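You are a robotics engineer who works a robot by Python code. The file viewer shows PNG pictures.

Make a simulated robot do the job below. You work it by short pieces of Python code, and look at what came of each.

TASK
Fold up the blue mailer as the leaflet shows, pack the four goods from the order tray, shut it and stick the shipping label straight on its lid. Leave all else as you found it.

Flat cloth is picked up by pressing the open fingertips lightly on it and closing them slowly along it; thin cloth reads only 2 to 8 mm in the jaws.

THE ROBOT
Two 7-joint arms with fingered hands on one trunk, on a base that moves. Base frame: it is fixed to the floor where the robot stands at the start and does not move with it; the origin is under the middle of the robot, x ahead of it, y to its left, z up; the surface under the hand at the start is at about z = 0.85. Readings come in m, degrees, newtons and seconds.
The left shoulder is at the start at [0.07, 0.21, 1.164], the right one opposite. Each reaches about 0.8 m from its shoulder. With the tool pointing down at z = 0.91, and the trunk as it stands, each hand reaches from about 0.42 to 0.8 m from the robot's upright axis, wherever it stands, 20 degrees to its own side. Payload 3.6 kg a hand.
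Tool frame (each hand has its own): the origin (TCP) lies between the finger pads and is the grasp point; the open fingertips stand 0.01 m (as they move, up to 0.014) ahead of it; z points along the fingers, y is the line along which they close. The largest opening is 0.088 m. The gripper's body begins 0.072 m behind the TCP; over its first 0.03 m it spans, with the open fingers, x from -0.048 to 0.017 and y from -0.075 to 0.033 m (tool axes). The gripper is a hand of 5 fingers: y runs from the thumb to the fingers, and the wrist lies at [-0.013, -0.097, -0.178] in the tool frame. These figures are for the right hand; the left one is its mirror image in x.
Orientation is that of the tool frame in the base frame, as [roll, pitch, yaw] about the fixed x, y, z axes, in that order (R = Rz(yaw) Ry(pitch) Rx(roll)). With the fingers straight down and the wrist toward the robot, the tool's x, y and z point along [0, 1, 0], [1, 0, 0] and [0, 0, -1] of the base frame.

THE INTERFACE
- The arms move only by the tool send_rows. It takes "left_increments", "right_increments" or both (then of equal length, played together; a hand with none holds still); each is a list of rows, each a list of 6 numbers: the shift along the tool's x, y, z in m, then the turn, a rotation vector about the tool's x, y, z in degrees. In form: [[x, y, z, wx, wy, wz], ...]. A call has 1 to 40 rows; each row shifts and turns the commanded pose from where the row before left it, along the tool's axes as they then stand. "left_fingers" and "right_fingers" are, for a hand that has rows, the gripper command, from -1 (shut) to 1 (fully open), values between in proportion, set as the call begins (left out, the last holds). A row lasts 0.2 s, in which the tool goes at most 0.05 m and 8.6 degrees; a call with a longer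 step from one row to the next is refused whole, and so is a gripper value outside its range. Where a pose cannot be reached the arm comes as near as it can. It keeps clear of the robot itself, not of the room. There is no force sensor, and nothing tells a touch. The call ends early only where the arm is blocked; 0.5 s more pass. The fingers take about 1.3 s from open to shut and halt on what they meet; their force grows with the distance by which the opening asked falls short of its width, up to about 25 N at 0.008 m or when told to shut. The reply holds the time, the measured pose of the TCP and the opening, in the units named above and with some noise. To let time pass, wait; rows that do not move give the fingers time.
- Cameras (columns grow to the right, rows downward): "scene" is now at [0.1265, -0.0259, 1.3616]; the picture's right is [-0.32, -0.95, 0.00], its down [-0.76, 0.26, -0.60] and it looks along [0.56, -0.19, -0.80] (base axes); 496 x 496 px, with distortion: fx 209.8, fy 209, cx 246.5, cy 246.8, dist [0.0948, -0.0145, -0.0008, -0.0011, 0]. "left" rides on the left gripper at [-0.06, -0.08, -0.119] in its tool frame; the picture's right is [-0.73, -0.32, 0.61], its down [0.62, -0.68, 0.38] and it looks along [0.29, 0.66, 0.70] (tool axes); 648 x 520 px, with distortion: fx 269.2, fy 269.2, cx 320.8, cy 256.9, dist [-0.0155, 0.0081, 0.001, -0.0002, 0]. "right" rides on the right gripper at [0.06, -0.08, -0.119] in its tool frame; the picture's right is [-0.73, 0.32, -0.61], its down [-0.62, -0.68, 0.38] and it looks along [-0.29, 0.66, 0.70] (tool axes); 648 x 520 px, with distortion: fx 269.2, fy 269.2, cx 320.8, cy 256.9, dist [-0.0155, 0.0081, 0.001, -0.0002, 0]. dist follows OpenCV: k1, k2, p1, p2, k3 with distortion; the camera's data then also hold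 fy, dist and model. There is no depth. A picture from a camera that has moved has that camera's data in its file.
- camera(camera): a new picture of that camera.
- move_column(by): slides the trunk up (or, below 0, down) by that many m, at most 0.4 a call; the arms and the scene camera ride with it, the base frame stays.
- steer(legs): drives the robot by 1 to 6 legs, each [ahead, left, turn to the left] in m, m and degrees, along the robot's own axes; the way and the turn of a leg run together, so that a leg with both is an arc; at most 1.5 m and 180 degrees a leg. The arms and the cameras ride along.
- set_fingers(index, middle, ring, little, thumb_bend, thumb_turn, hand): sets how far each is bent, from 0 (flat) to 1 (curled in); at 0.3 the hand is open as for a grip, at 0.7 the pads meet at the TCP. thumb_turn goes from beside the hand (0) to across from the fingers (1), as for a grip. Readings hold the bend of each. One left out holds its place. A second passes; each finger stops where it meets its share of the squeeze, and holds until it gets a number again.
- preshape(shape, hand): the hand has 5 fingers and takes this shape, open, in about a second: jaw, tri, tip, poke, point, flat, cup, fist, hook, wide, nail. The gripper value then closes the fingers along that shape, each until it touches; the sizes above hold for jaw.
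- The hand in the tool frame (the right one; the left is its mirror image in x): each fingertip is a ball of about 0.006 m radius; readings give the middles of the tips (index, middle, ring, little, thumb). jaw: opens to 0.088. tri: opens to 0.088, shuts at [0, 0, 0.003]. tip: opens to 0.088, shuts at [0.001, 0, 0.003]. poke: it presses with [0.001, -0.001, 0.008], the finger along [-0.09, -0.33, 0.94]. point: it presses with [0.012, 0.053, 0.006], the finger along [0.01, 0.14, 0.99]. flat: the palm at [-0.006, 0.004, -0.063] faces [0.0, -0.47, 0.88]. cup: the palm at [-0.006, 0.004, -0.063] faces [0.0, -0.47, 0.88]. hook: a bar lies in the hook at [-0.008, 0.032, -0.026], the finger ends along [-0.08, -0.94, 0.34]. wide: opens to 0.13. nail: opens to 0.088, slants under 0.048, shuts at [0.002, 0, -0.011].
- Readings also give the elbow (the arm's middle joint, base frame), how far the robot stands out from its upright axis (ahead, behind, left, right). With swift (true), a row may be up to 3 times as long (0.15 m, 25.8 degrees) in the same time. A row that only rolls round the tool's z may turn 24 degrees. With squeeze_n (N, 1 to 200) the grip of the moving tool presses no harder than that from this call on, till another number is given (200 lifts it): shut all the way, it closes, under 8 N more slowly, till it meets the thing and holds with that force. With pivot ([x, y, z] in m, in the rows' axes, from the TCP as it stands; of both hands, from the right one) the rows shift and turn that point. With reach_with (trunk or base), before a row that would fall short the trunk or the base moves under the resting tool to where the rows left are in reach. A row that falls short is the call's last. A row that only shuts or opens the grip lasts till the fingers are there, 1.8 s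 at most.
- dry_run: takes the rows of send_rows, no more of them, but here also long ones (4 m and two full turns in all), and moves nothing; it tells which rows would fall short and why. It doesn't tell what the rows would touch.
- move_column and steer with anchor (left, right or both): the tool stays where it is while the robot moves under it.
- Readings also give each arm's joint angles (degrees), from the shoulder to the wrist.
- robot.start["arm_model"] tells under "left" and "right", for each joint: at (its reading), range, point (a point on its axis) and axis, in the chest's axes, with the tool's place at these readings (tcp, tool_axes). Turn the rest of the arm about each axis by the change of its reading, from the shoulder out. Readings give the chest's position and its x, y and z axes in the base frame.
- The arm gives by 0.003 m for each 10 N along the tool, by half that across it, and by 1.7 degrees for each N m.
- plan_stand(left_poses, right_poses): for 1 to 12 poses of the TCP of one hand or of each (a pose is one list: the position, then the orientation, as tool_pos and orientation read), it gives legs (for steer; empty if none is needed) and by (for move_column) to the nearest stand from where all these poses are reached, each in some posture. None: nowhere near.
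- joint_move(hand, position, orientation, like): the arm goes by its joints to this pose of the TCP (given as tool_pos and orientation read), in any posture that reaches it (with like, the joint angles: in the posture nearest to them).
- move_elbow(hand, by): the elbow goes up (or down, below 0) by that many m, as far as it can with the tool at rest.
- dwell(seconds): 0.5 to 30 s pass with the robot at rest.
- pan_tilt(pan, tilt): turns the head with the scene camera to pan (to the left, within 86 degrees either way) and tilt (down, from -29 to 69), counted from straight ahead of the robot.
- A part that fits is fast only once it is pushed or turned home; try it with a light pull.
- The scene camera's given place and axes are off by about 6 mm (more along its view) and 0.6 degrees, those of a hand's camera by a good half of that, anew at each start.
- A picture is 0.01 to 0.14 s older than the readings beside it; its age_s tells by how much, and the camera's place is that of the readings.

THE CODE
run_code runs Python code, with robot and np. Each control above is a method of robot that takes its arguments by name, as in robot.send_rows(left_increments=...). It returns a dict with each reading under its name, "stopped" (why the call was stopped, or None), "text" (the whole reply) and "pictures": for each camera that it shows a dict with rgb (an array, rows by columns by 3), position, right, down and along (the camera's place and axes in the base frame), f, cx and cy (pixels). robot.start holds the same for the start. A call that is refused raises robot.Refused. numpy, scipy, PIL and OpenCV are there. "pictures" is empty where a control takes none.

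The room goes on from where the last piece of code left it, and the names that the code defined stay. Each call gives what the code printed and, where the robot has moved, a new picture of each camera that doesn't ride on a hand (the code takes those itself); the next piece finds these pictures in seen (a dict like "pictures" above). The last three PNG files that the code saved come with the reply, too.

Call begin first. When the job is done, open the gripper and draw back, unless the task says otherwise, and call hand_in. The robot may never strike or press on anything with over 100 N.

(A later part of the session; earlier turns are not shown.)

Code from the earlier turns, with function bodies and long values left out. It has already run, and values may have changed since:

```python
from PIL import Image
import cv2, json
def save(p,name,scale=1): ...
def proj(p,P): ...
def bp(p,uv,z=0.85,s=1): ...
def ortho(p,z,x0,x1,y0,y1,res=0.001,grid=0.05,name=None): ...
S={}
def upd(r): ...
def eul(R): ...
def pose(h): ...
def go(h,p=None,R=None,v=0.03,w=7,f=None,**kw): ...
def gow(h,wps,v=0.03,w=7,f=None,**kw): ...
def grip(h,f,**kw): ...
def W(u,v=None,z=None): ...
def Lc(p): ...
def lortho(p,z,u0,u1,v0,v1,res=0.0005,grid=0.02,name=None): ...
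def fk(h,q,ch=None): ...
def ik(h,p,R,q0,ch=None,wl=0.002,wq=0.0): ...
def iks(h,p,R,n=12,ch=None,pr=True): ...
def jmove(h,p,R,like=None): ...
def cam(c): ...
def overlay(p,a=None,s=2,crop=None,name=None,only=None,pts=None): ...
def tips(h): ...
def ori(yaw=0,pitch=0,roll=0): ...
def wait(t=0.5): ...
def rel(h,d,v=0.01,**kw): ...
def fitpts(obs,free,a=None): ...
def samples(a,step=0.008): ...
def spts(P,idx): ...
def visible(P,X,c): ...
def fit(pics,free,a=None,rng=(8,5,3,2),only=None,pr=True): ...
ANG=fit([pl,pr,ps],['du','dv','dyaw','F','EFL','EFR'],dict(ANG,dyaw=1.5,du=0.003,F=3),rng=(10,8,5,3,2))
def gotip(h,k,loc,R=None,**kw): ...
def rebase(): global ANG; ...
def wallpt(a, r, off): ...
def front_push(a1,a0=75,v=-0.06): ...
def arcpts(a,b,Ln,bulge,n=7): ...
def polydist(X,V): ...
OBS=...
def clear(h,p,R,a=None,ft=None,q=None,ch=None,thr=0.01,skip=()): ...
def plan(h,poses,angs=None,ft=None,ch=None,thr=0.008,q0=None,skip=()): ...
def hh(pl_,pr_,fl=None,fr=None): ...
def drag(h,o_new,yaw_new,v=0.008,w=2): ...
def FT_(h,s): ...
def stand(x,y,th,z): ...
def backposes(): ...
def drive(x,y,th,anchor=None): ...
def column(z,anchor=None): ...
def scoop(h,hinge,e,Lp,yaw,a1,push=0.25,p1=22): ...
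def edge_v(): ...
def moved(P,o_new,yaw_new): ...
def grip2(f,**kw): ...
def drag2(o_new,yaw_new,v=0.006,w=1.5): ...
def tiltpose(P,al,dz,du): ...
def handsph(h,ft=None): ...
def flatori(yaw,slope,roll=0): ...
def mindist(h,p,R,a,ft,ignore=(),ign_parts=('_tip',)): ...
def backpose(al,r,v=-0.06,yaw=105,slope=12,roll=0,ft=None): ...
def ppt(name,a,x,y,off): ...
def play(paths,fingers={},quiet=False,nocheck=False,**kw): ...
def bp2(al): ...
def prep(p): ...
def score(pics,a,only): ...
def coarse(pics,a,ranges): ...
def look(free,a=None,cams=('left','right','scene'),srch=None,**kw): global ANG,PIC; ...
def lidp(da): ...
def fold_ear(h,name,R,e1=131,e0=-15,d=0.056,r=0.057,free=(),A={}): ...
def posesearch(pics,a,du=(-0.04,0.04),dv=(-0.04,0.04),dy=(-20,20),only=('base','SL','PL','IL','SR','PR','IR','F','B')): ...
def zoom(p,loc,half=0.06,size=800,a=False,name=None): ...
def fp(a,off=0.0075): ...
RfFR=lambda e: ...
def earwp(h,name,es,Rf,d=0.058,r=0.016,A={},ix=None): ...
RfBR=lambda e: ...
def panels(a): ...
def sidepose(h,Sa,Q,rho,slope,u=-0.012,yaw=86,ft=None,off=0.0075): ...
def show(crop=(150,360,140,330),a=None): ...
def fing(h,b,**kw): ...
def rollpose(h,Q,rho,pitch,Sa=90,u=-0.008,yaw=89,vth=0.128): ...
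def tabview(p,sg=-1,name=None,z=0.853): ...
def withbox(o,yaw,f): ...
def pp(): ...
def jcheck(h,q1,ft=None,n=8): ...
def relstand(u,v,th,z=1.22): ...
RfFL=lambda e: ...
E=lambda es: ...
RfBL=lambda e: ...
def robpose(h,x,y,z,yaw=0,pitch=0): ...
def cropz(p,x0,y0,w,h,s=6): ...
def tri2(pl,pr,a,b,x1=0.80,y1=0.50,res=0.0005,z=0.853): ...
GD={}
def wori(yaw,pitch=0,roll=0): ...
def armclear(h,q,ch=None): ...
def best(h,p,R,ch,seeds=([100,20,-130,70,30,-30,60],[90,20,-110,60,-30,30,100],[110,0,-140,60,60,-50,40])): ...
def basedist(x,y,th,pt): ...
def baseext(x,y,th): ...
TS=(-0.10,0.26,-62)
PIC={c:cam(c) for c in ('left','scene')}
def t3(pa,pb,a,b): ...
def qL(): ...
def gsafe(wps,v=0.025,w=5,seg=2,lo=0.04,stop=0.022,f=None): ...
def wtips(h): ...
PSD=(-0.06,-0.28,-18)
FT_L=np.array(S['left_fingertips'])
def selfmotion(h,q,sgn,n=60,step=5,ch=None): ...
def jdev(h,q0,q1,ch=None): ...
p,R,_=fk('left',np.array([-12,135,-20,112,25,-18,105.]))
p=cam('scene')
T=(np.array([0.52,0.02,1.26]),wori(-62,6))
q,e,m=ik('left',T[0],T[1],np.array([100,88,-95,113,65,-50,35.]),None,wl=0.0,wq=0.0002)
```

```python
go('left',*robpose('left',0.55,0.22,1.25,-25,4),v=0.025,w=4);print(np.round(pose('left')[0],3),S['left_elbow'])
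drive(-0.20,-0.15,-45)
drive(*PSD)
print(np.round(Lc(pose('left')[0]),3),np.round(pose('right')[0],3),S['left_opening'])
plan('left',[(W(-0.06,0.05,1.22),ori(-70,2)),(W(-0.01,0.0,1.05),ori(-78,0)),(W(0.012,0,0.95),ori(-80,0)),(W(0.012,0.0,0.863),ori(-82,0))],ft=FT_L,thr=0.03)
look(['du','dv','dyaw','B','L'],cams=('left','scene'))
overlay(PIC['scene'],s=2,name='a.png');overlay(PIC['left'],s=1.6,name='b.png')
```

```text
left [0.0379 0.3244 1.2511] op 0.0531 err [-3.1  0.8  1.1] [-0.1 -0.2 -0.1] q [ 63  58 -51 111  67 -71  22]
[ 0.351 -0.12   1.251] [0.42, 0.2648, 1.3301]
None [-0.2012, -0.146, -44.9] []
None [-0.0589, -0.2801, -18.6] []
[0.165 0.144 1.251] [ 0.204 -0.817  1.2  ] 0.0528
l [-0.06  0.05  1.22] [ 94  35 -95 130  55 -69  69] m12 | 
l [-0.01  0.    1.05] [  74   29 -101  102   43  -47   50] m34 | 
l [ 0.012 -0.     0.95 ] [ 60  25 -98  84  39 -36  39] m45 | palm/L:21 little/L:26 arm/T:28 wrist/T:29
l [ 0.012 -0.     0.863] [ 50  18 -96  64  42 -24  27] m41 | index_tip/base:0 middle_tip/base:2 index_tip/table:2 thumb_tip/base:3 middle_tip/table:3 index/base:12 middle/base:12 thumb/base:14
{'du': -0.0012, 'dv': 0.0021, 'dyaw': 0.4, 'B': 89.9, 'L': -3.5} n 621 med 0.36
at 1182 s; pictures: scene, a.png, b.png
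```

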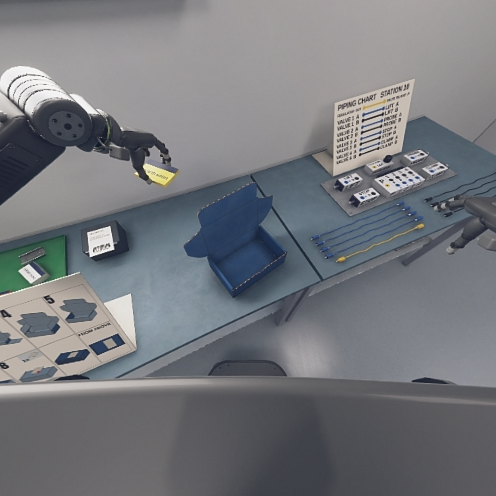

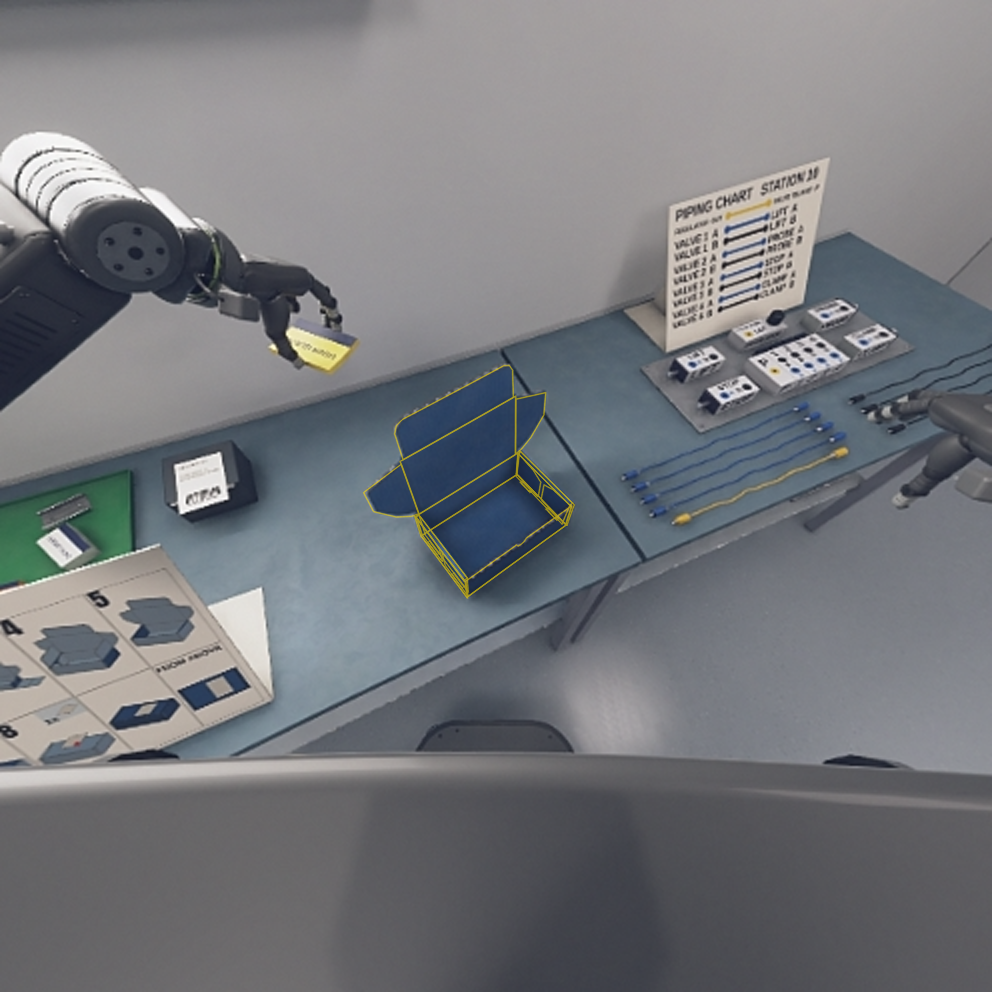

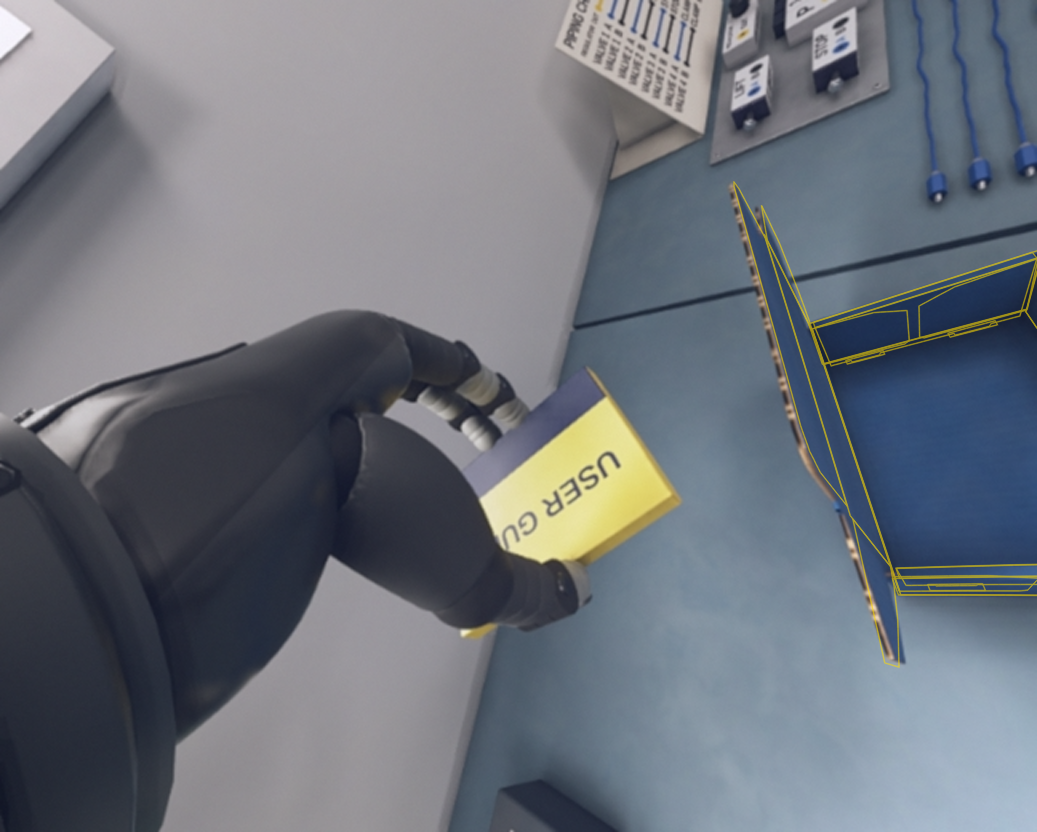

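```python
rebase();ANG.update(B=87.5,L=-1)
WP=[(W(-0.02,0.06,1.23),ori(-68,2)),(W(-0.015,0.01,1.08),ori(-78,0)),(W(0.006,0,0.96),ori(-84,0))]
plan('left',WP+[(W(0.008,0.0,0.863),ori(-85,0))],ft=FT_L,thr=0.02)
gow('left',WP,v=0.025,w=4)
look(['du','dv','dyaw','F'],cams=('left','scene'));rebase()
overlay(PIC['left'],s=1.6,name='b.png')
go('left',W(0.008,0.0,0.885),ori(-85,0),v=0.012,quiet=True);go('left',W(0.008,0.0,0.8635),ori(-85,0),v=0.004);print(np.round(tips('left'),4),S['left_opening'])
overlay(cam('left'),s=1.6,name='c.png')
```

```text
BOX {'o': array([ 0.41804494, -0.43719443,  0.        ]), 'yaw': 19.180768392445636}
l [-0.02  0.06  1.23] [ 93  41 -92 128  58 -69  63] m12 | 
l [-0.015  0.01   1.08 ] [ 76  32 -99 108  44 -52  52] m29 | 
l [ 0.006 -0.     0.96 ] [ 62  26 -99  87  42 -35  35] m46 | 
l [0.008 0.    0.863] [ 51  18 -97  65  44 -23  23] m41 | index_tip/base:0 middle_tip/base:2 index_tip/table:2 thumb_tip/base:3 middle_tip/table:3 index/base:12 middle/base:12 thumb/base:14
left [ 6.100e-03 -3.000e-04  9.578e-01] op 0.0529 err [ 0.1 -0.3 -2.2] [-0.1 -0.   0. ] q [  64   26 -102   87   42  -34   38]
{'du': 0.0022, 'dv': -0.0021, 'dyaw': -0.5, 'F': 88.8} n 507 med 0.47
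BOX {'o': array([ 0.42085142, -0.43847183,  0.        ]), 'yaw': 18.705799944430066}
left [ 0.0075 -0.      0.8637] op 0.0529 err [-0.5 -0.   0.2] [-0.2 -0.2 -0. ] q [  56   18 -106   65   44  -19   32]
[[ 0.004  -0.0346  0.8598]
 [ 0.0174 -0.0338  0.8616]
 [ 0.0281  0.0065  0.9187]
 [ 0.0381  0.008   0.9236]
 [ 0.0056  0.0308  0.8607]] 0.0529
at 1190 s; pictures: scene, b.png, c.png
```

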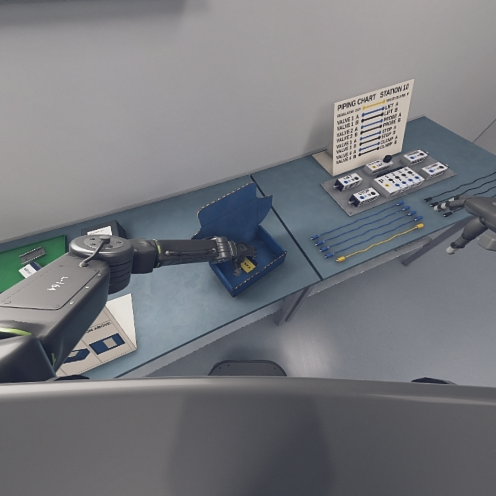

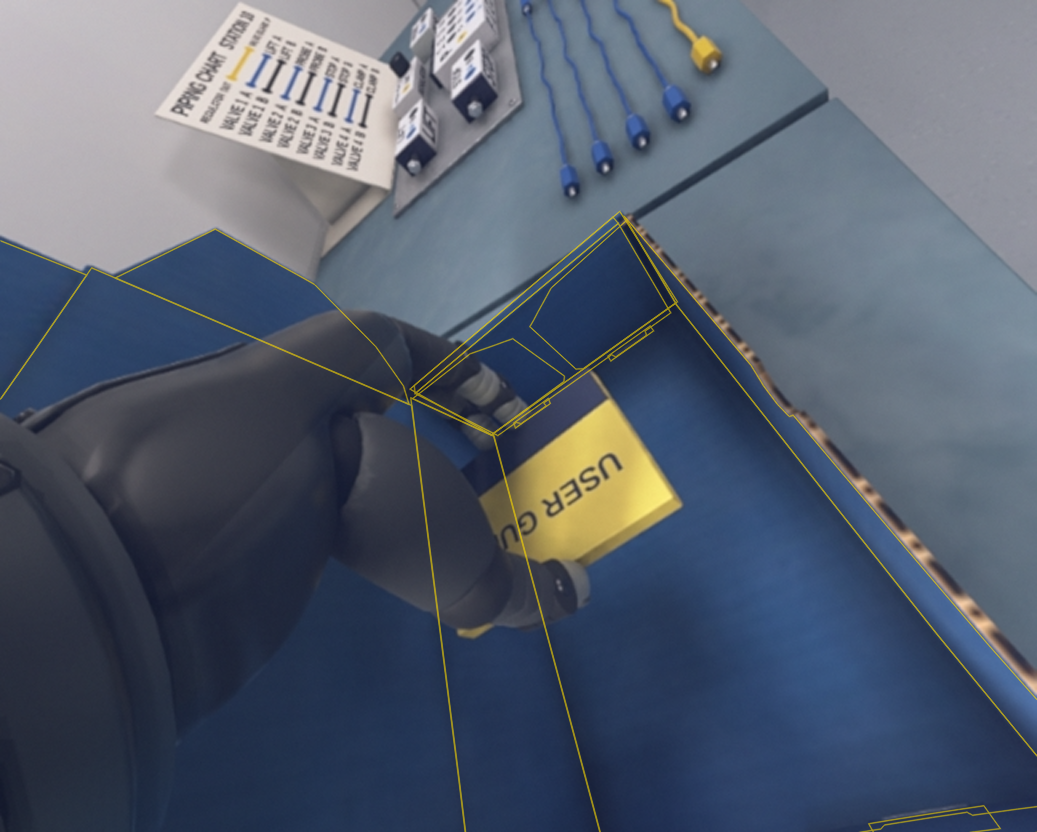

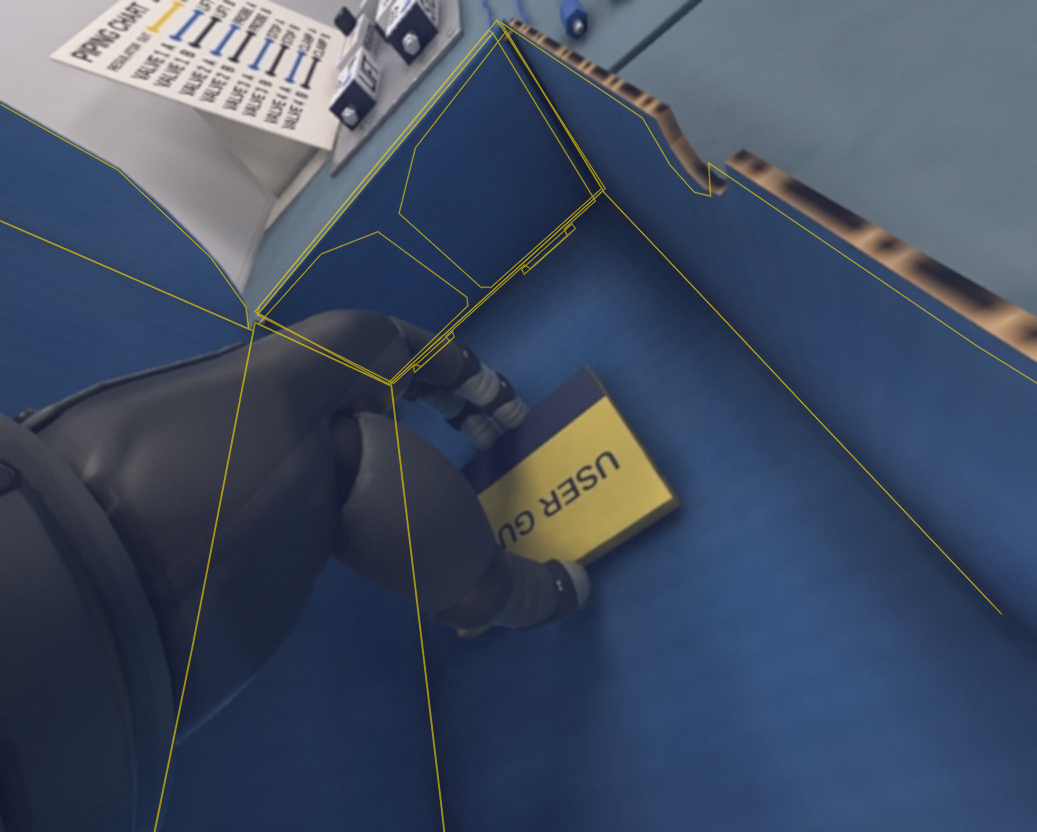

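```python
grip('left',0.58,squeeze_n=200)
gow('left',[(W(0.008,0.0,0.89),ori(-85,0))],v=0.008,quiet=True)
def leavebox():
    gow('left',[(W(0.0,0.01,0.97),ori(-82,0))],v=0.02,w=4,quiet=True)
    p=cam('left');lortho(p,0.86,-0.09,0.09,-0.13,0.13,res=0.0004,name='b.png')
    gow('left',[(W(-0.015,0.01,1.08),ori(-78,0)),(W(-0.02,0.06,1.23),ori(-68,2)),robpose('left',0.55,0.22,1.25,-25,4)],v=0.03,w=5)
def totray():
    drive(-0.20,-0.12,-50);drive(-0.16,0.20,-62);drive(*TS)
leavebox();totray()
def qguard():
    q=qL()
    if q[1]>112 and q[0]<45: upd(robot.move_elbow(hand='left',by=-0.08));print('elbow down',np.round(qL()))
for T in [(np.array([0.50,0.02,1.25]),wori(-62,4)),(np.array([0.58,0.18,1.22]),wori(-54,0)),(np.array([0.61,0.27,1.12]),wori(-54,0))]:
    gsafe([T],v=0.03,w=5,seg=5);qguard()
```

```text
left [0.1679 0.1466 1.2511] op 0.07 err [0.8 1.  1.1] [ 0.2  0.1 -0.1] q [ 89  63 -85 110  74 -57  26]
None [-0.1949, -0.1252, -49.6] []
None [-0.1641, 0.2008, -62.1] []
None [-0.1005, 0.2598, -62.1] []
left [0.2246 0.4097 1.2492] op 0.07 err [ 2.6  0.8 -0.8] [ 0.   0.1 -0.2] q [ 85  89 -81 112  74 -56  27]
clear 0.226 [0.4051, 0.414, 1.4] [0.5022 0.0216 1.2492]
left [0.3485 0.5358 1.2188] op 0.07 err [-0.6  1.  -1.2] [-0.1  0.1  0.1] q [ 82 108 -84 104  89 -51   5]
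clear 0.234 [0.3518, 0.5005, 1.4026] [0.5791 0.1808 1.2188]
left [0.4068 0.6123 1.1212] op 0.07 err [0.4 1.9 1.2] [-0.1  0.   0.1] q [  84  112 -104   92  105  -35  -22]
clear 0.189 [0.3352, 0.5142, 1.3956] [0.6098 0.2719 1.1212]
at 1216 s; pictures: scene, b.png
```

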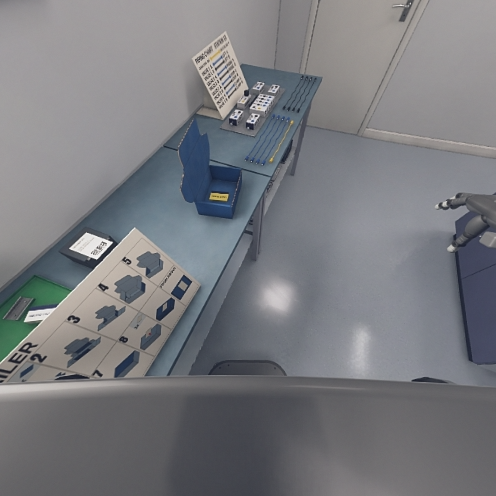

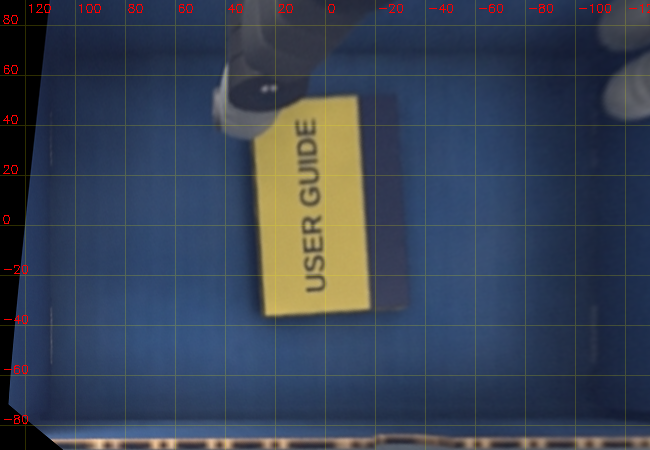

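```python
column(1.33)
c=np.array([0.6187,0.280]);Rg=wori(-54.5,0)
grip('left',0.45)
gsafe([(np.array([c[0],c[1],0.915]),Rg)],v=0.02,w=4)
p=cam('left');save(p,'b.png',1.6);ortho(p,0.874,0.54,0.70,0.20,0.36,res=0.00025,grid=0.02,name='a.png');print(np.round(wtips('left'),4))
```

```text
None [-0.0995, 0.2588, 1.333] []
elbow up -0.005 -0.004 [ 150.  128. -147.   73.   81.  -47.  -37.]
left [0.4167 0.6165 0.9147] op 0.0627 err [-1.1 -0.6 -0.3] [ 0.1 -0.1  0.1] q [ 150  128 -147   73   81  -47  -37]
Traceback (most recent call last):
  File "code181", line 4, in <module>
    gsafe([(np.array([c[0],c[1],0.915]),Rg)],v=0.02,w=4)
    ~~~~~^^^^^^^^^^^^^^^^^^^^^^^^^^^^^^^^^^^^^^^^^^^^^^^
  File "code165", line 9, in gsafe
    if c2<stop: brief(['left']);raise RuntimeError('too near leaflet')
                                ^^^^^^^^^^^^^^^^^^^^^^^^^^^^^^^^^^^^^^
RuntimeError: too near leaflet
at 1224 s; pictures: scene
```

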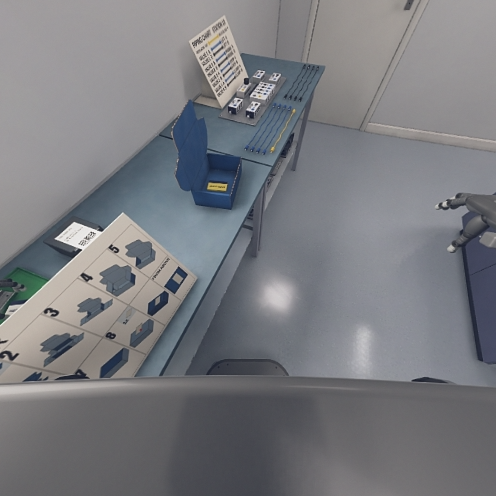

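```python
print(np.round(fk('left',qL())[2],3))
go('left',np.array([c[0],c[1]+0.01,0.97]),Rg,v=0.015);print(armclear('left',qL()),S['left_elbow'])
upd(robot.move_elbow(hand='left',by=0.12));print(qL(),armclear('left',qL()),S['left_elbow'])
upd(robot.pan_tilt(pan=55,tilt=58))
p=cam('scene');im=cv2.resize(p['rgb'],None,fx=2,fy=2,interpolation=cv2.INTER_CUBIC)
for q in (proj(p,OBS['leaflet'])+0.5)*2-0.5: cv2.circle(im,tuple(np.round(q).astype(int)),3,(255,0,0),-1)
Image.fromarray(im).save('a.png')
```

```text
[[0.059 0.265 1.329]
 [0.119 0.297 1.329]
 [0.169 0.356 1.279]
 [0.307 0.474 1.162]
 [0.397 0.455 1.129]
 [0.57  0.365 1.091]
 [0.589 0.338 1.048]]
left [0.4203 0.6255 0.9718] op 0.0627 err [-0.8 -1.   1.8] [ 0.1 -0.2  0.1] q [ 142  126 -136   81   81  -52  -32]
0.028036195587030237 [0.307, 0.4947, 1.1873]
[  99.4  107.1 -131.1   80.8  119.8  -24.6  -40.1] 0.09334496834130401 [0.3523, 0.4972, 1.3038]
at 1228 s; pictures: scene, a.png
```

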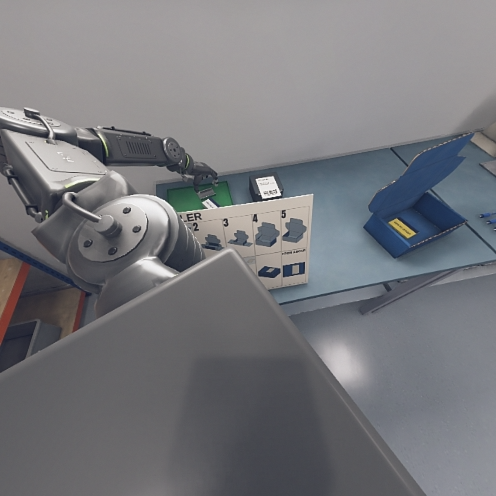

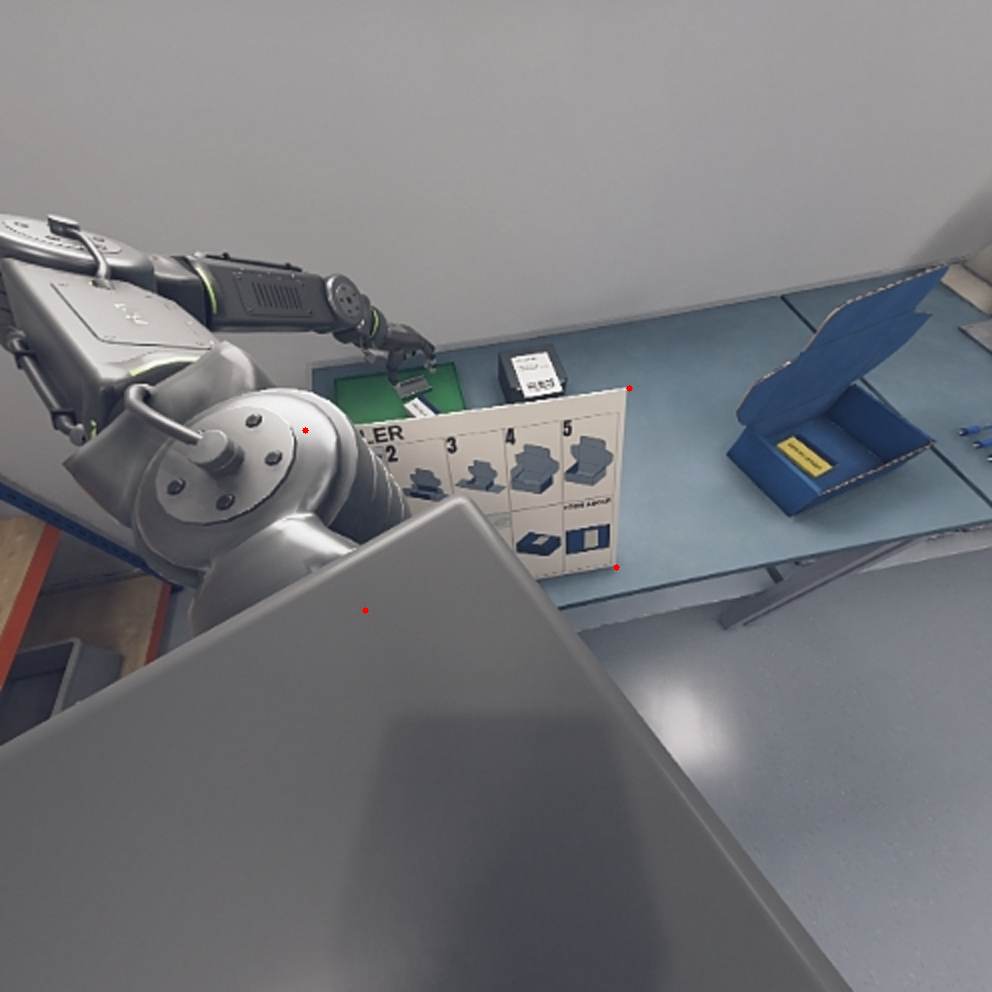

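```python
def armclear(h,q,ch=None):
    pts=fk(h,q,ch)[2];A=np.vstack([np.linspace(pts[5],pts[4],8),np.linspace(pts[4],pts[3],4),np.linspace(pts[3],pts[1],8)])
    return float((polydist(A,OBS['leaflet'])-0.055).min())
upd(robot.pan_tilt(pan=0,tilt=58))
T=(np.array([c[0],c[1],0.915]),Rg)
o=iks('left',*T,n=30,pr=False)
for q,e,m in o:
    if armclear('left',q)>0.04: print(np.round(q),round(m),round(armclear('left',q),3),np.round(fk('left',q)[2][3],2),jdev('left',qL(),q))
for sg in(-1,):
    for q in selfmotion('left',qL(),sg,n=50)[::5]: print(np.round(q),np.round(fk('left',q)[2][3],2))
```

```text
[  3.  92. -62.  72.  20.  16.  78.] 55 0.102 [0.4  0.43 1.32] (np.float64(0.101), 18, 0.102, np.float64(0.915))
[ -43.   95.  -22.   72. -141.  -18. -116.] 23 0.108 [0.4  0.42 1.33] (np.float64(0.243), 94, 0.102, np.float64(0.915))
[ 82.  41. 137.  72. 121.  66.  52.] 10 0.091 [0.41 0.21 1.28] (np.float64(0.905), 172, 0.091, np.float64(0.915))
[159.  87. 140.  72.  26.  16.  74.] 7 0.104 [0.4  0.43 1.32] (np.float64(0.96), 164, 0.075, np.float64(0.837))
[  99.  107. -131.   81.  120.  -25.  -40.] [0.35 0.5  1.3 ]
[  84.  104. -122.   81.  134.  -20.  -49.] [0.36 0.49 1.32]
[  68.  102. -112.   81.  147.  -18.  -58.] [0.37 0.48 1.34]
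[  54.  101. -102.   81.  161.  -16.  -68.] [0.38 0.47 1.35]
[ 39. 101. -91.  81. 174. -16. -79.] [0.38 0.46 1.36]
[ 25. 101. -80.  81. 188. -16. -90.] [0.39 0.45 1.36]
[  10.  102.  -70.   81.  202.  -16. -101.] [0.39 0.44 1.37]
[  -4.  103.  -60.   81.  216.  -18. -111.] [0.4  0.43 1.38]
[ -19.  106.  -51.   81.  231.  -22. -121.] [0.4  0.41 1.39]
[ -34.  110.  -45.   81.  246.  -27. -130.] [0.41 0.38 1.39]
[ -49.  117.  -42.   81.  261.  -36. -135.] [0.42 0.34 1.4 ]
at 1230 s; pictures: scene
```

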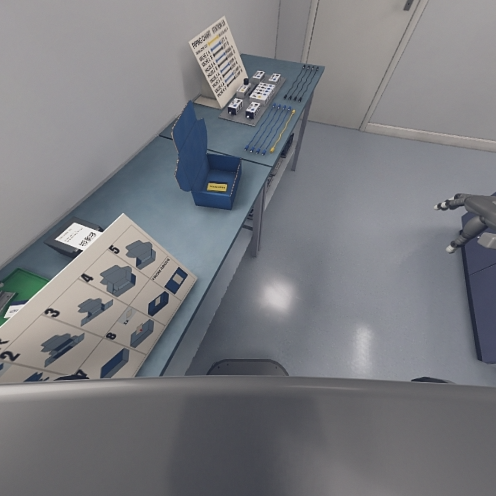

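```python
def jto(T,seed,maxdev=0.12,zmin=0.93):
    q,e,m=ik('left',T[0],T[1],np.array(seed,float),None,wl=0.0,wq=0.0002);d=jdev('left',qL(),q);print(np.round(q),round(e,4),d)
    assert e<0.003 and d[0]<maxdev and d[2]>0.04 and d[3]>zmin
    jmove('left',*T,like=q)
jto((np.array([c[0],c[1],0.975]),Rg),[10,102,-70,81,22,16,79])
gsafe([(np.array([c[0],c[1],0.905]),Rg)],v=0.012,w=4,lo=0.05)
p=cam('left');save(p,'b.png',1.6);ortho(p,0.874,0.54,0.70,0.20,0.36,res=0.00025,grid=0.02,name='a.png');print(np.round(wtips('left'),4))
```

```text
[  7. 102. -66.  81.  19.  16.  82.] 0.0005 (np.float64(0.093), 17, 0.102, np.float64(0.972))
None
left [0.4191 0.6175 0.9748] op 0.0627 err [ 1.3  0.4 -0.2] [ 0.2 -0.1  0. ] q [  5 103 -64  82  22  16  81]
left [0.4178 0.6182 0.9052] op 0.0627 err [-0.   1.2  0.2] [ 0.1 -0.   0. ] q [  6  91 -64  72  21  16  76]
clear 0.097 [0.3975, 0.4289, 1.3091] [0.6183 0.2811 0.9052]
[[0.6342 0.2463 0.9011]
 [0.6461 0.2537 0.9017]
 [0.6321 0.2983 0.9511]
 [0.6395 0.3055 0.9558]
 [0.5954 0.3123 0.9028]]
at 1235 s; pictures: scene, b.png, a.png
```

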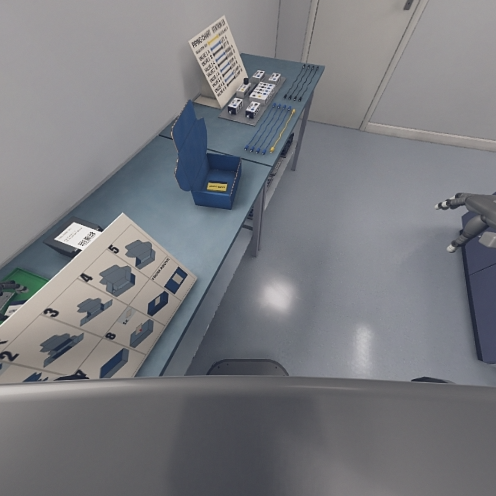

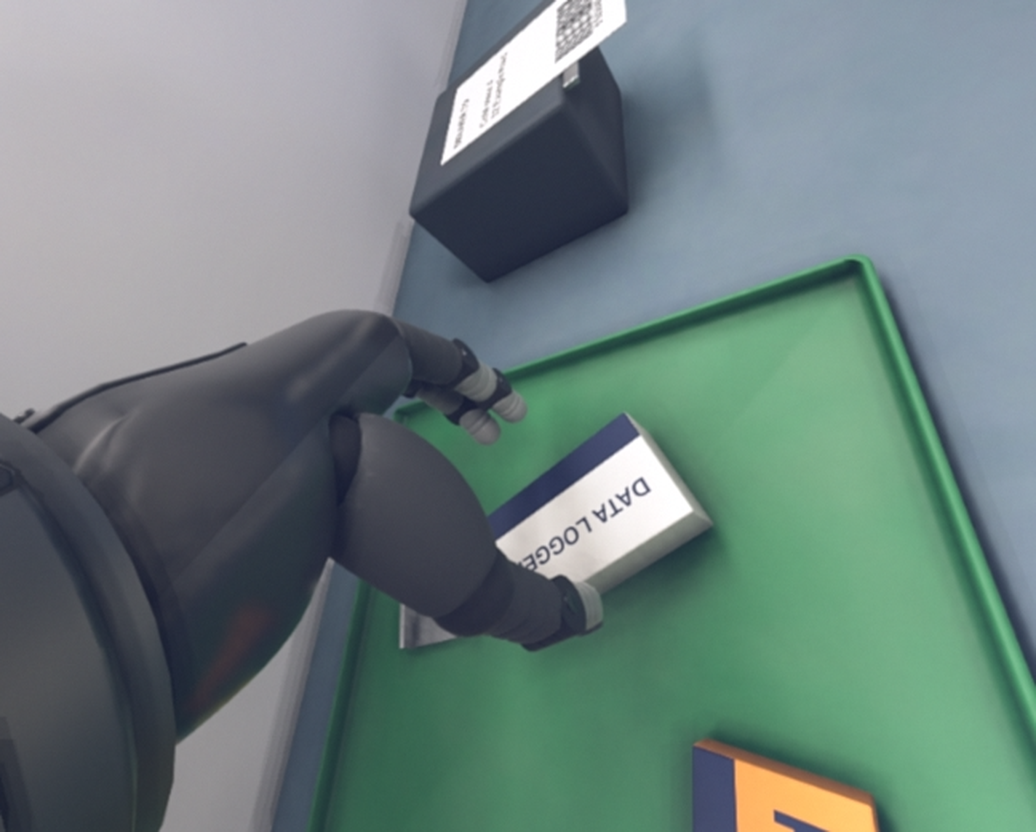

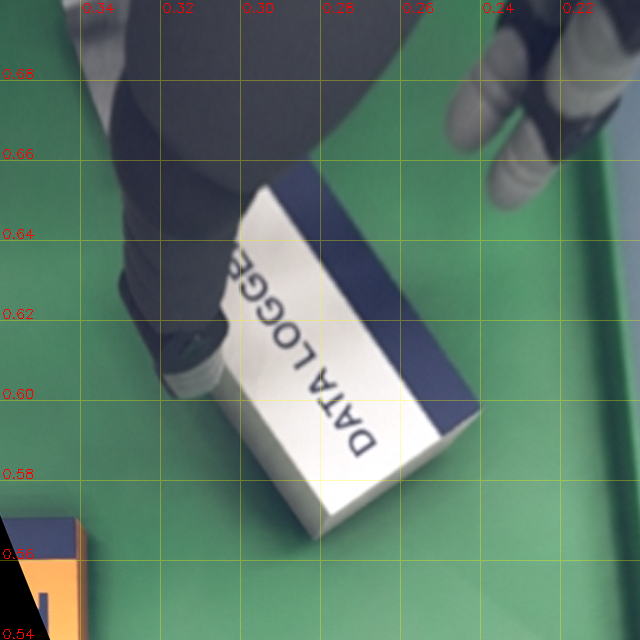

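```python
c=np.array([0.617,0.2805])
gsafe([(np.array([c[0],c[1],0.867]),Rg)],v=0.008,w=4,lo=0.045)
grip('left',-1,squeeze_n=12);wait(0.5);print(S['left_opening'])
gsafe([(np.array([c[0],c[1],0.90]),Rg)],v=0.008,seg=5);print(S['left_opening']);save(cam('left'),'b.png',1.4)
gsafe([(np.array([c[0],c[1],0.97]),Rg)],v=0.02,seg=5)
column(1.399)
```

```text
left [0.4149 0.6192 0.8657] op 0.0627 err [-1.5  1.1 -1.3] [ 0.1 -0.   0. ] q [  6  84 -64  64  19  17  75]
clear 0.075 [0.3979, 0.4245, 1.2722] [0.6152 0.2811 0.8657]
0.0403
left [0.417  0.6193 0.901 ] op 0.0403 err [0.6 1.2 1. ] [ 0.2 -0.1  0. ] q [  5  90 -64  71  22  16  75]
clear 0.094 [0.3949, 0.4268, 1.3047] [0.6172 0.2818 0.901 ]
0.0403
left [0.4165 0.6186 0.97  ] op 0.0403 err [0.2 0.5 0. ] [ 0.2 -0.1  0. ] q [  4 103 -64  82  25  16  78]
clear 0.130 [0.3935, 0.4337, 1.3735] [0.617 0.281 0.97 ]
None [-0.0968, 0.258, 1.3986] []
at 1244 s; pictures: scene, b.png
```

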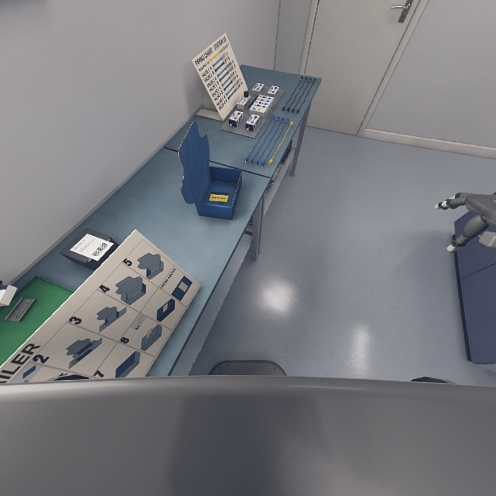

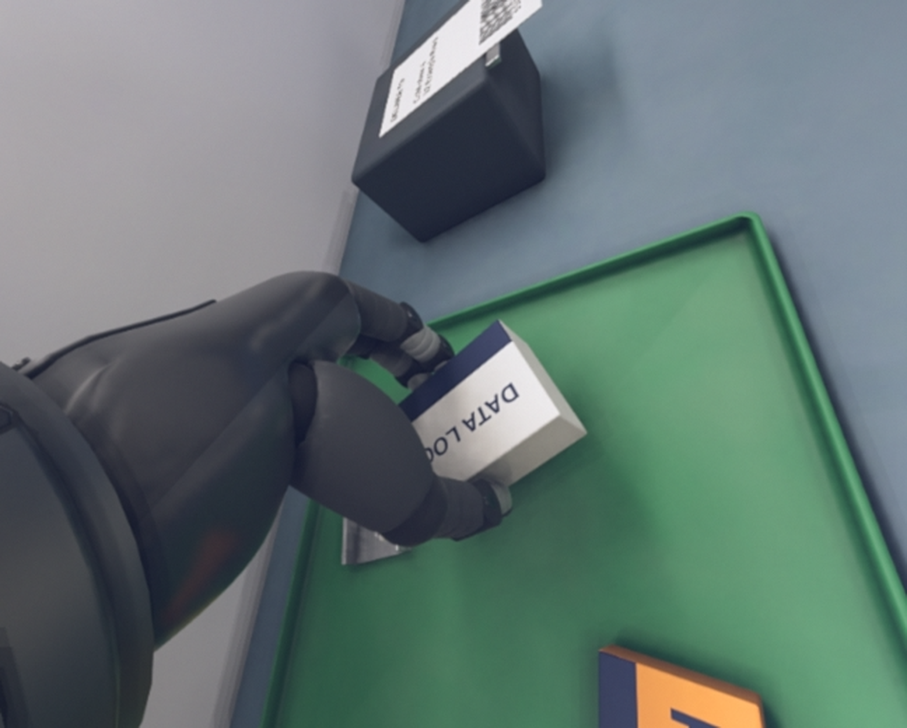

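```python
jto((np.array([0.605,0.26,1.14]),wori(-54,0)),[60,110,-85,95,90,-32,5],maxdev=0.13)
def outandtobox():
    for T in [(np.array([0.58,0.18,1.22]),wori(-54,0)),(np.array([0.50,0.02,1.25]),wori(-62,4))]:
        gsafe([T],v=0.03,w=5,seg=5);qguard()
    go('left',*robpose('left',0.55,0.22,1.25,-25,4),v=0.025,w=4)
    drive(-0.20,-0.15,-45);drive(*PSD);print(S['left_opening'])
outandtobox()
FT_L=np.array(S['left_fingertips'])
for v in(0.058,-0.062):
    plan('left',[(W(0.006,v,0.96),ori(-85,0)),(W(0.008,v,0.866),ori(-86,0))],ft=FT_L,thr=0.02)
```

```text
[ 69. 112. -93.  95. 107. -31. -17.] 0.0015 (np.float64(0.071), 15, 0.167, np.float64(1.039))
Traceback (most recent call last):
  File "code186", line 1, in <module>
    jto((np.array([0.605,0.26,1.14]),wori(-54,0)),[60,110,-85,95,90,-32,5],maxdev=0.13)
    ~~~^^^^^^^^^^^^^^^^^^^^^^^^^^^^^^^^^^^^^^^^^^^^^^^^^^^^^^^^^^^^^^^^^^^^^^^^^^^^^^^^
  File "code184", line 4, in jto
    jmove('left',*T,like=q)
    ~~~~~^^^^^^^^^^^^^^^^^^
  File "code16", line 5, in jmove
    r=upd(robot.joint_move(**a));CMD[h]=(np.array(p,float),R);print(r['stopped']);brief([h])
          ~~~~~~~~~~~~~~~~^^^^^
Refused: it found no way there; nothing moved
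at 1244 s; pictures: scene
```

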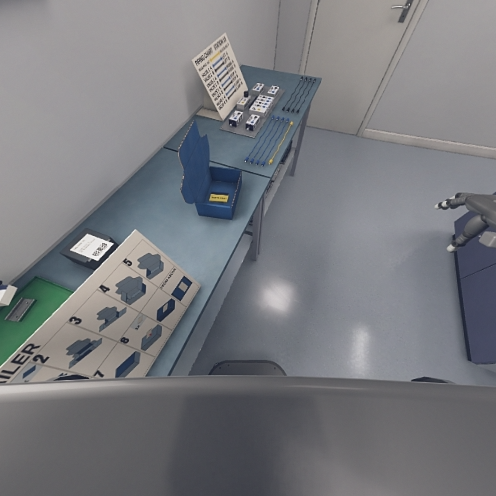

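```python
def outandtobox():
    for T in [(np.array([0.58,0.18,1.22]),wori(-54,3)),(np.array([0.50,0.02,1.25]),wori(-62,4))]:
        gsafe([T],v=0.03,w=5,seg=5);qguard()
    go('left',*robpose('left',0.55,0.22,1.25,-25,4),v=0.025,w=4)
    drive(-0.20,-0.15,-45);drive(*PSD);print(S['left_opening'])
gsafe([(np.array([0.615,0.29,1.09]),wori(-25,5))],v=0.02,w=4,seg=5)
upd(robot.move_elbow(hand='left',by=-0.06));print(qL(),S['left_elbow'],armclear('left',qL()))
gsafe([(np.array([0.60,0.25,1.16]),wori(-40,4))],v=0.02,w=4,seg=5);qguard()
```

```text
left [0.4182 0.6282 1.0904] op 0.0403 err [0.7 0.5 0.4] [-0.3 -0.1 -0.2] q [ 45 111 -90 101  33 -16  84]
clear 0.150 [0.355, 0.4915, 1.4551] [0.6155 0.2907 1.0904]
[  83.4  114.2 -111.9  101.1   51.   -27.    51.1] [0.3273, 0.5257, 1.3996] 0.14847451882031498
left [0.3913 0.5949 1.1627] op 0.0403 err [0.8 0.2 2.7] [-0.1 -0.2  0.3] q [ 78 116 -96 105  78 -32  19]
clear 0.207 [0.3245, 0.5251, 1.423] [0.6007 0.2505 1.1627]
at 1250 s; pictures: scene
```

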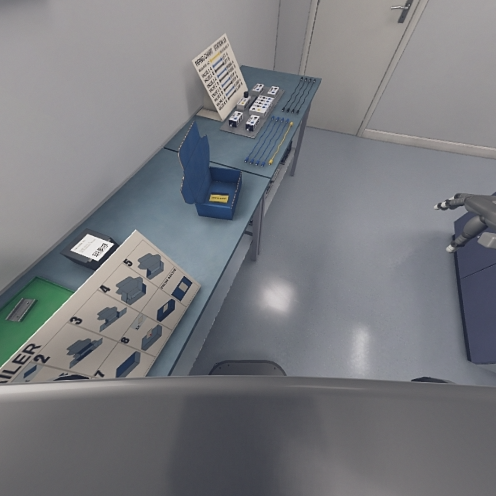

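```python
outandtobox()
FT_L=np.array(S['left_fingertips']);FT_O=FT_L.copy();FT_O[:2,1]+=0.006;FT_O[4,1]-=0.006
for v in(0.056,-0.060):
    plan('left',[(W(0.006,v,0.96),ori(-85,0)),(W(0.008,v,0.866),ori(-86,0))],ft=FT_O,thr=0.02)
```

```text
left [0.3479 0.534  1.2215] op 0.0402 err [-1.2 -0.8  1.5] [0.2 0.1 0.3] q [ 79 110 -84 106  89 -45   6]
clear 0.245 [0.346, 0.5012, 1.417] [0.5791 0.1789 1.2215]
left [0.2236 0.4079 1.2514] op 0.0395 err [ 1.6 -1.   1.4] [-0.2 -0.  -0.1] q [ 78  89 -74 112  74 -56  28]
clear 0.229 [0.4051, 0.4127, 1.4022] [0.5018 0.0196 1.2514]
left [0.035  0.3189 1.252 ] op 0.0392 err [-0.2 -1.9  2. ] [ 0.2 -0.1  0.3] q [ 83  62 -77 110  72 -60  26]
None [-0.1842, -0.1492, -44.9] []
None [-0.0588, -0.2835, -17.4] []
0.0392
l [0.006 0.056 0.96 ] [ 51  35 -87  94  42 -39  23] m42 | 
l [0.008 0.056 0.866] [ 44  27 -88  74  44 -26  13] m50 | index_tip/base:4 middle_tip/base:4 thumb_tip/base:5 thumb/IL:6 thumb/PL:6 thumb/EFL:11 thumb/EBL:12 thumb/SL:13
l [ 0.006 -0.06   0.96 ] [ 57  13 -89  67  53 -37  15] m36 | 
l [ 0.008 -0.06   0.866] [ 48   1 -84  39  67 -25 -13] m24 | middle/IR:0 middle/EBR:2 index_tip/base:4 middle_tip/base:4 thumb_tip/base:5 index/IR:6 middle/SR:7 index/EBR:8
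at 1263 s; pictures: scene
```

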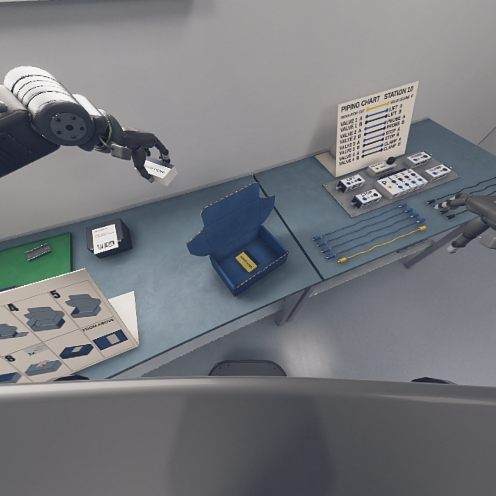

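```python
gow('left',[(W(-0.02,0.07,1.23),ori(-68,2)),(W(-0.015,0.055,1.08),ori(-78,0)),(W(0.006,0.056,0.965),ori(-85,0))],v=0.025,w=4)
look(['du','dv','dyaw','F'],cams=('left','scene'));rebase()
overlay(PIC['left'],s=1.4,name='b.png')
go('left',W(0.008,0.058,0.89),ori(-87,0),v=0.012,quiet=True);go('left',W(0.008,0.058,0.8675),ori(-87,0),v=0.004);print(np.round(tips('left'),4),S['left_opening'])
overlay(cam('left'),s=1.4,name='c.png')
```

```text
left [0.0045 0.0556 0.9663] op 0.0392 err [-1.5 -0.4  1.3] [ 0.1  0.3 -0. ] q [ 61  35 -99  96  41 -35  34]
{'du': -0.0023, 'dv': 0.002, 'dyaw': 0.2, 'F': 89.8} n 558 med 0.39
BOX {'o': array([ 0.41799539, -0.43734527,  0.        ]), 'yaw': 18.896701932406923}
left [0.007  0.0575 0.8678] op 0.0394 err [-1.  -0.5  0.3] [-0.  -0.2  0. ] q [  52   28 -102   77   38  -21   30]
[[0.0018 0.0295 0.8648]
 [0.0153 0.0308 0.8643]
 [0.0276 0.063  0.9225]
 [0.038  0.0643 0.9273]
 [0.0054 0.0843 0.8651]] 0.0394
at 1272 s; pictures: scene, b.png, c.png
```

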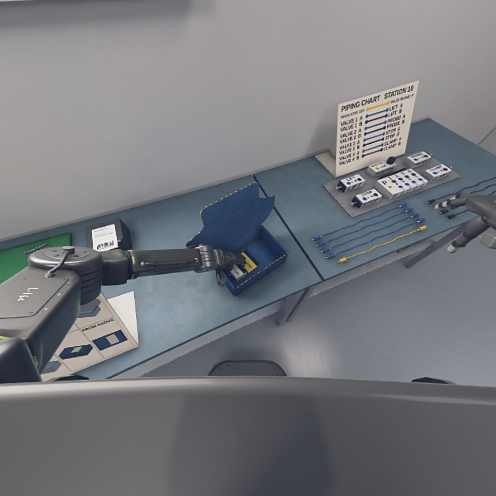

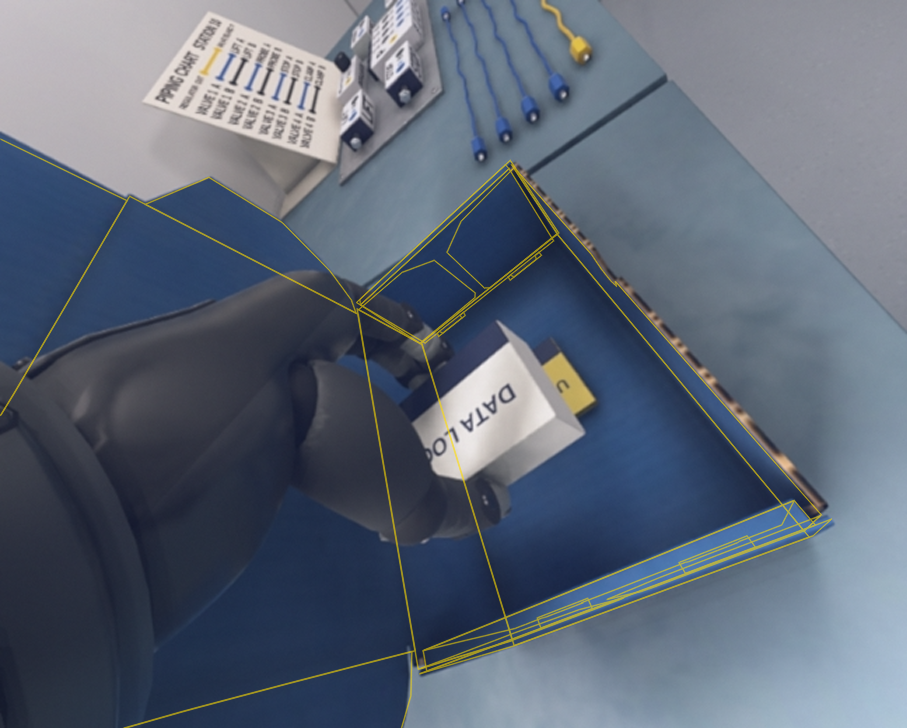

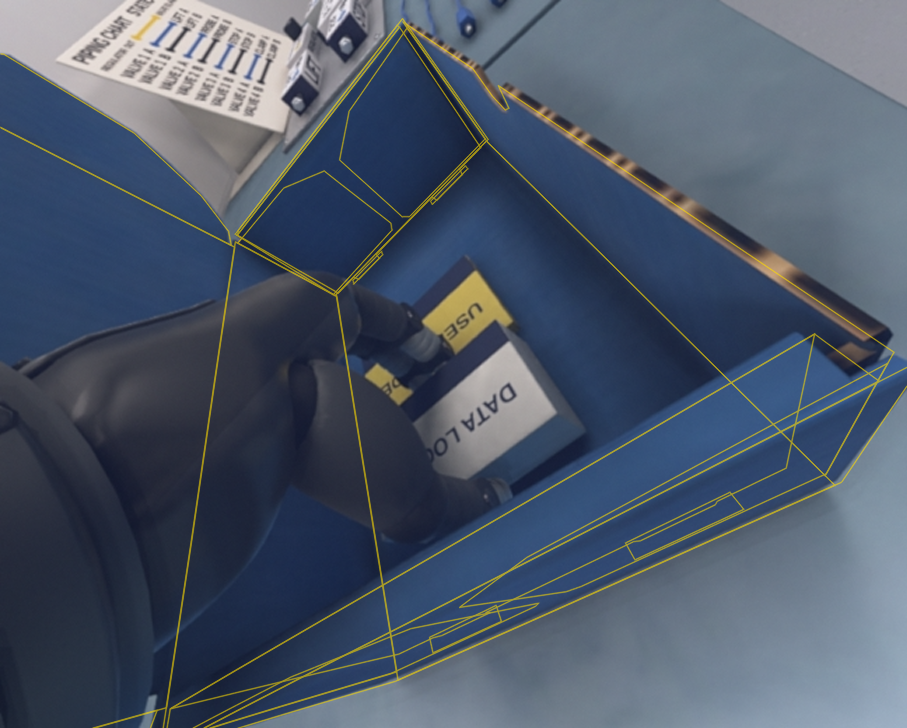

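```python
grip('left',0.25,squeeze_n=200)
gow('left',[(W(0.008,0.057,0.90),ori(-87,0)),(W(0.005,0.05,0.95),ori(-86,0))],v=0.008,quiet=True)
leavebox();totray()
for T in [(np.array([0.50,0.02,1.25]),wori(-62,4)),(np.array([0.58,0.18,1.22]),wori(-45,0)),(np.array([0.65,0.30,1.12]),wori(-10,0))]:
    gsafe([T],v=0.03,w=5,seg=5);qguard()
column(1.33)
g=GD['bracket'];c=g['c'][:2].copy();Rg=wori(19,0)
o=iks('left',[c[0],c[1],0.96],Rg,n=20,pr=False)
for q,e,m in o:
    if armclear('left',q)>0.04: print(np.round(q),round(m),round(armclear('left',q),3),np.round(fk('left',q)[2][3],2),jdev('left',qL(),q))
```

```text
left [0.1733 0.1527 1.2506] op 0.0573 err [1.  1.  0.6] [ 0.1 -0.1  0.1] q [ 89  63 -85 109  74 -56  26]
None [-0.2026, -0.1222, -49.8] []
None [-0.1638, 0.2042, -61.9] []
None [-0.1022, 0.2527, -61.7] []
left [0.2243 0.4066 1.2472] op 0.0573 err [-1.4  0.5 -2.8] [-0.2  0.1 -0.3] q [ 84  90 -81 112  74 -55  28]
clear 0.230 [0.4029, 0.4125, 1.3999] [0.4985 0.02   1.2472]
left [0.3537 0.5342 1.2203] op 0.0573 err [0.5 2.6 0.3] [ 0.2 -0.2 -0.1] q [ 82 109 -84 108  80 -52  20]
clear 0.241 [0.3528, 0.4985, 1.409] [0.5796 0.1826 1.2203]
left [0.4568 0.6236 1.1199] op 0.0573 err [-1.5  1.2 -0.1] [-0.2  0.  -0.2] q [  78  110 -101   95   60  -41   55]
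clear 0.194 [0.3453, 0.5047, 1.4062] [0.6482 0.3006 1.1199]
None [-0.0985, 0.257, 1.332] []
[  35.   87.  -72.   68. -124.   43.  -90.] 38 0.12 [0.4  0.41 1.3 ] (np.float64(0.178), 94, 0.12, np.float64(0.96))
[  23.   87.  -60.   68. -125.   44.  -91.] 37 0.118 [0.4  0.41 1.3 ] (np.float64(0.189), 94, 0.118, np.float64(0.96))
[ 19.  87. -55.  68.  55. -44.  89.] 37 0.117 [0.4  0.41 1.3 ] (np.float64(0.045), 3, 0.117, np.float64(0.96))
[ 79.  28. 121.  68. 111.  29. 146.] 26 0.083 [0.39 0.15 1.27] (np.float64(0.827), 156, 0.083, np.float64(0.96))
[-60. 104.   1.  68.  68. -30. 102.] 6 0.146 [0.42 0.37 1.34] (np.float64(0.082), 6, 0.139, np.float64(0.96))
[ -60.  105.   -1.   68. -112.   29.  -78.] 6 0.147 [0.42 0.36 1.35] (np.float64(0.198), 95, 0.139, np.float64(0.96))
at 1302 s; pictures: scene, b.png
```

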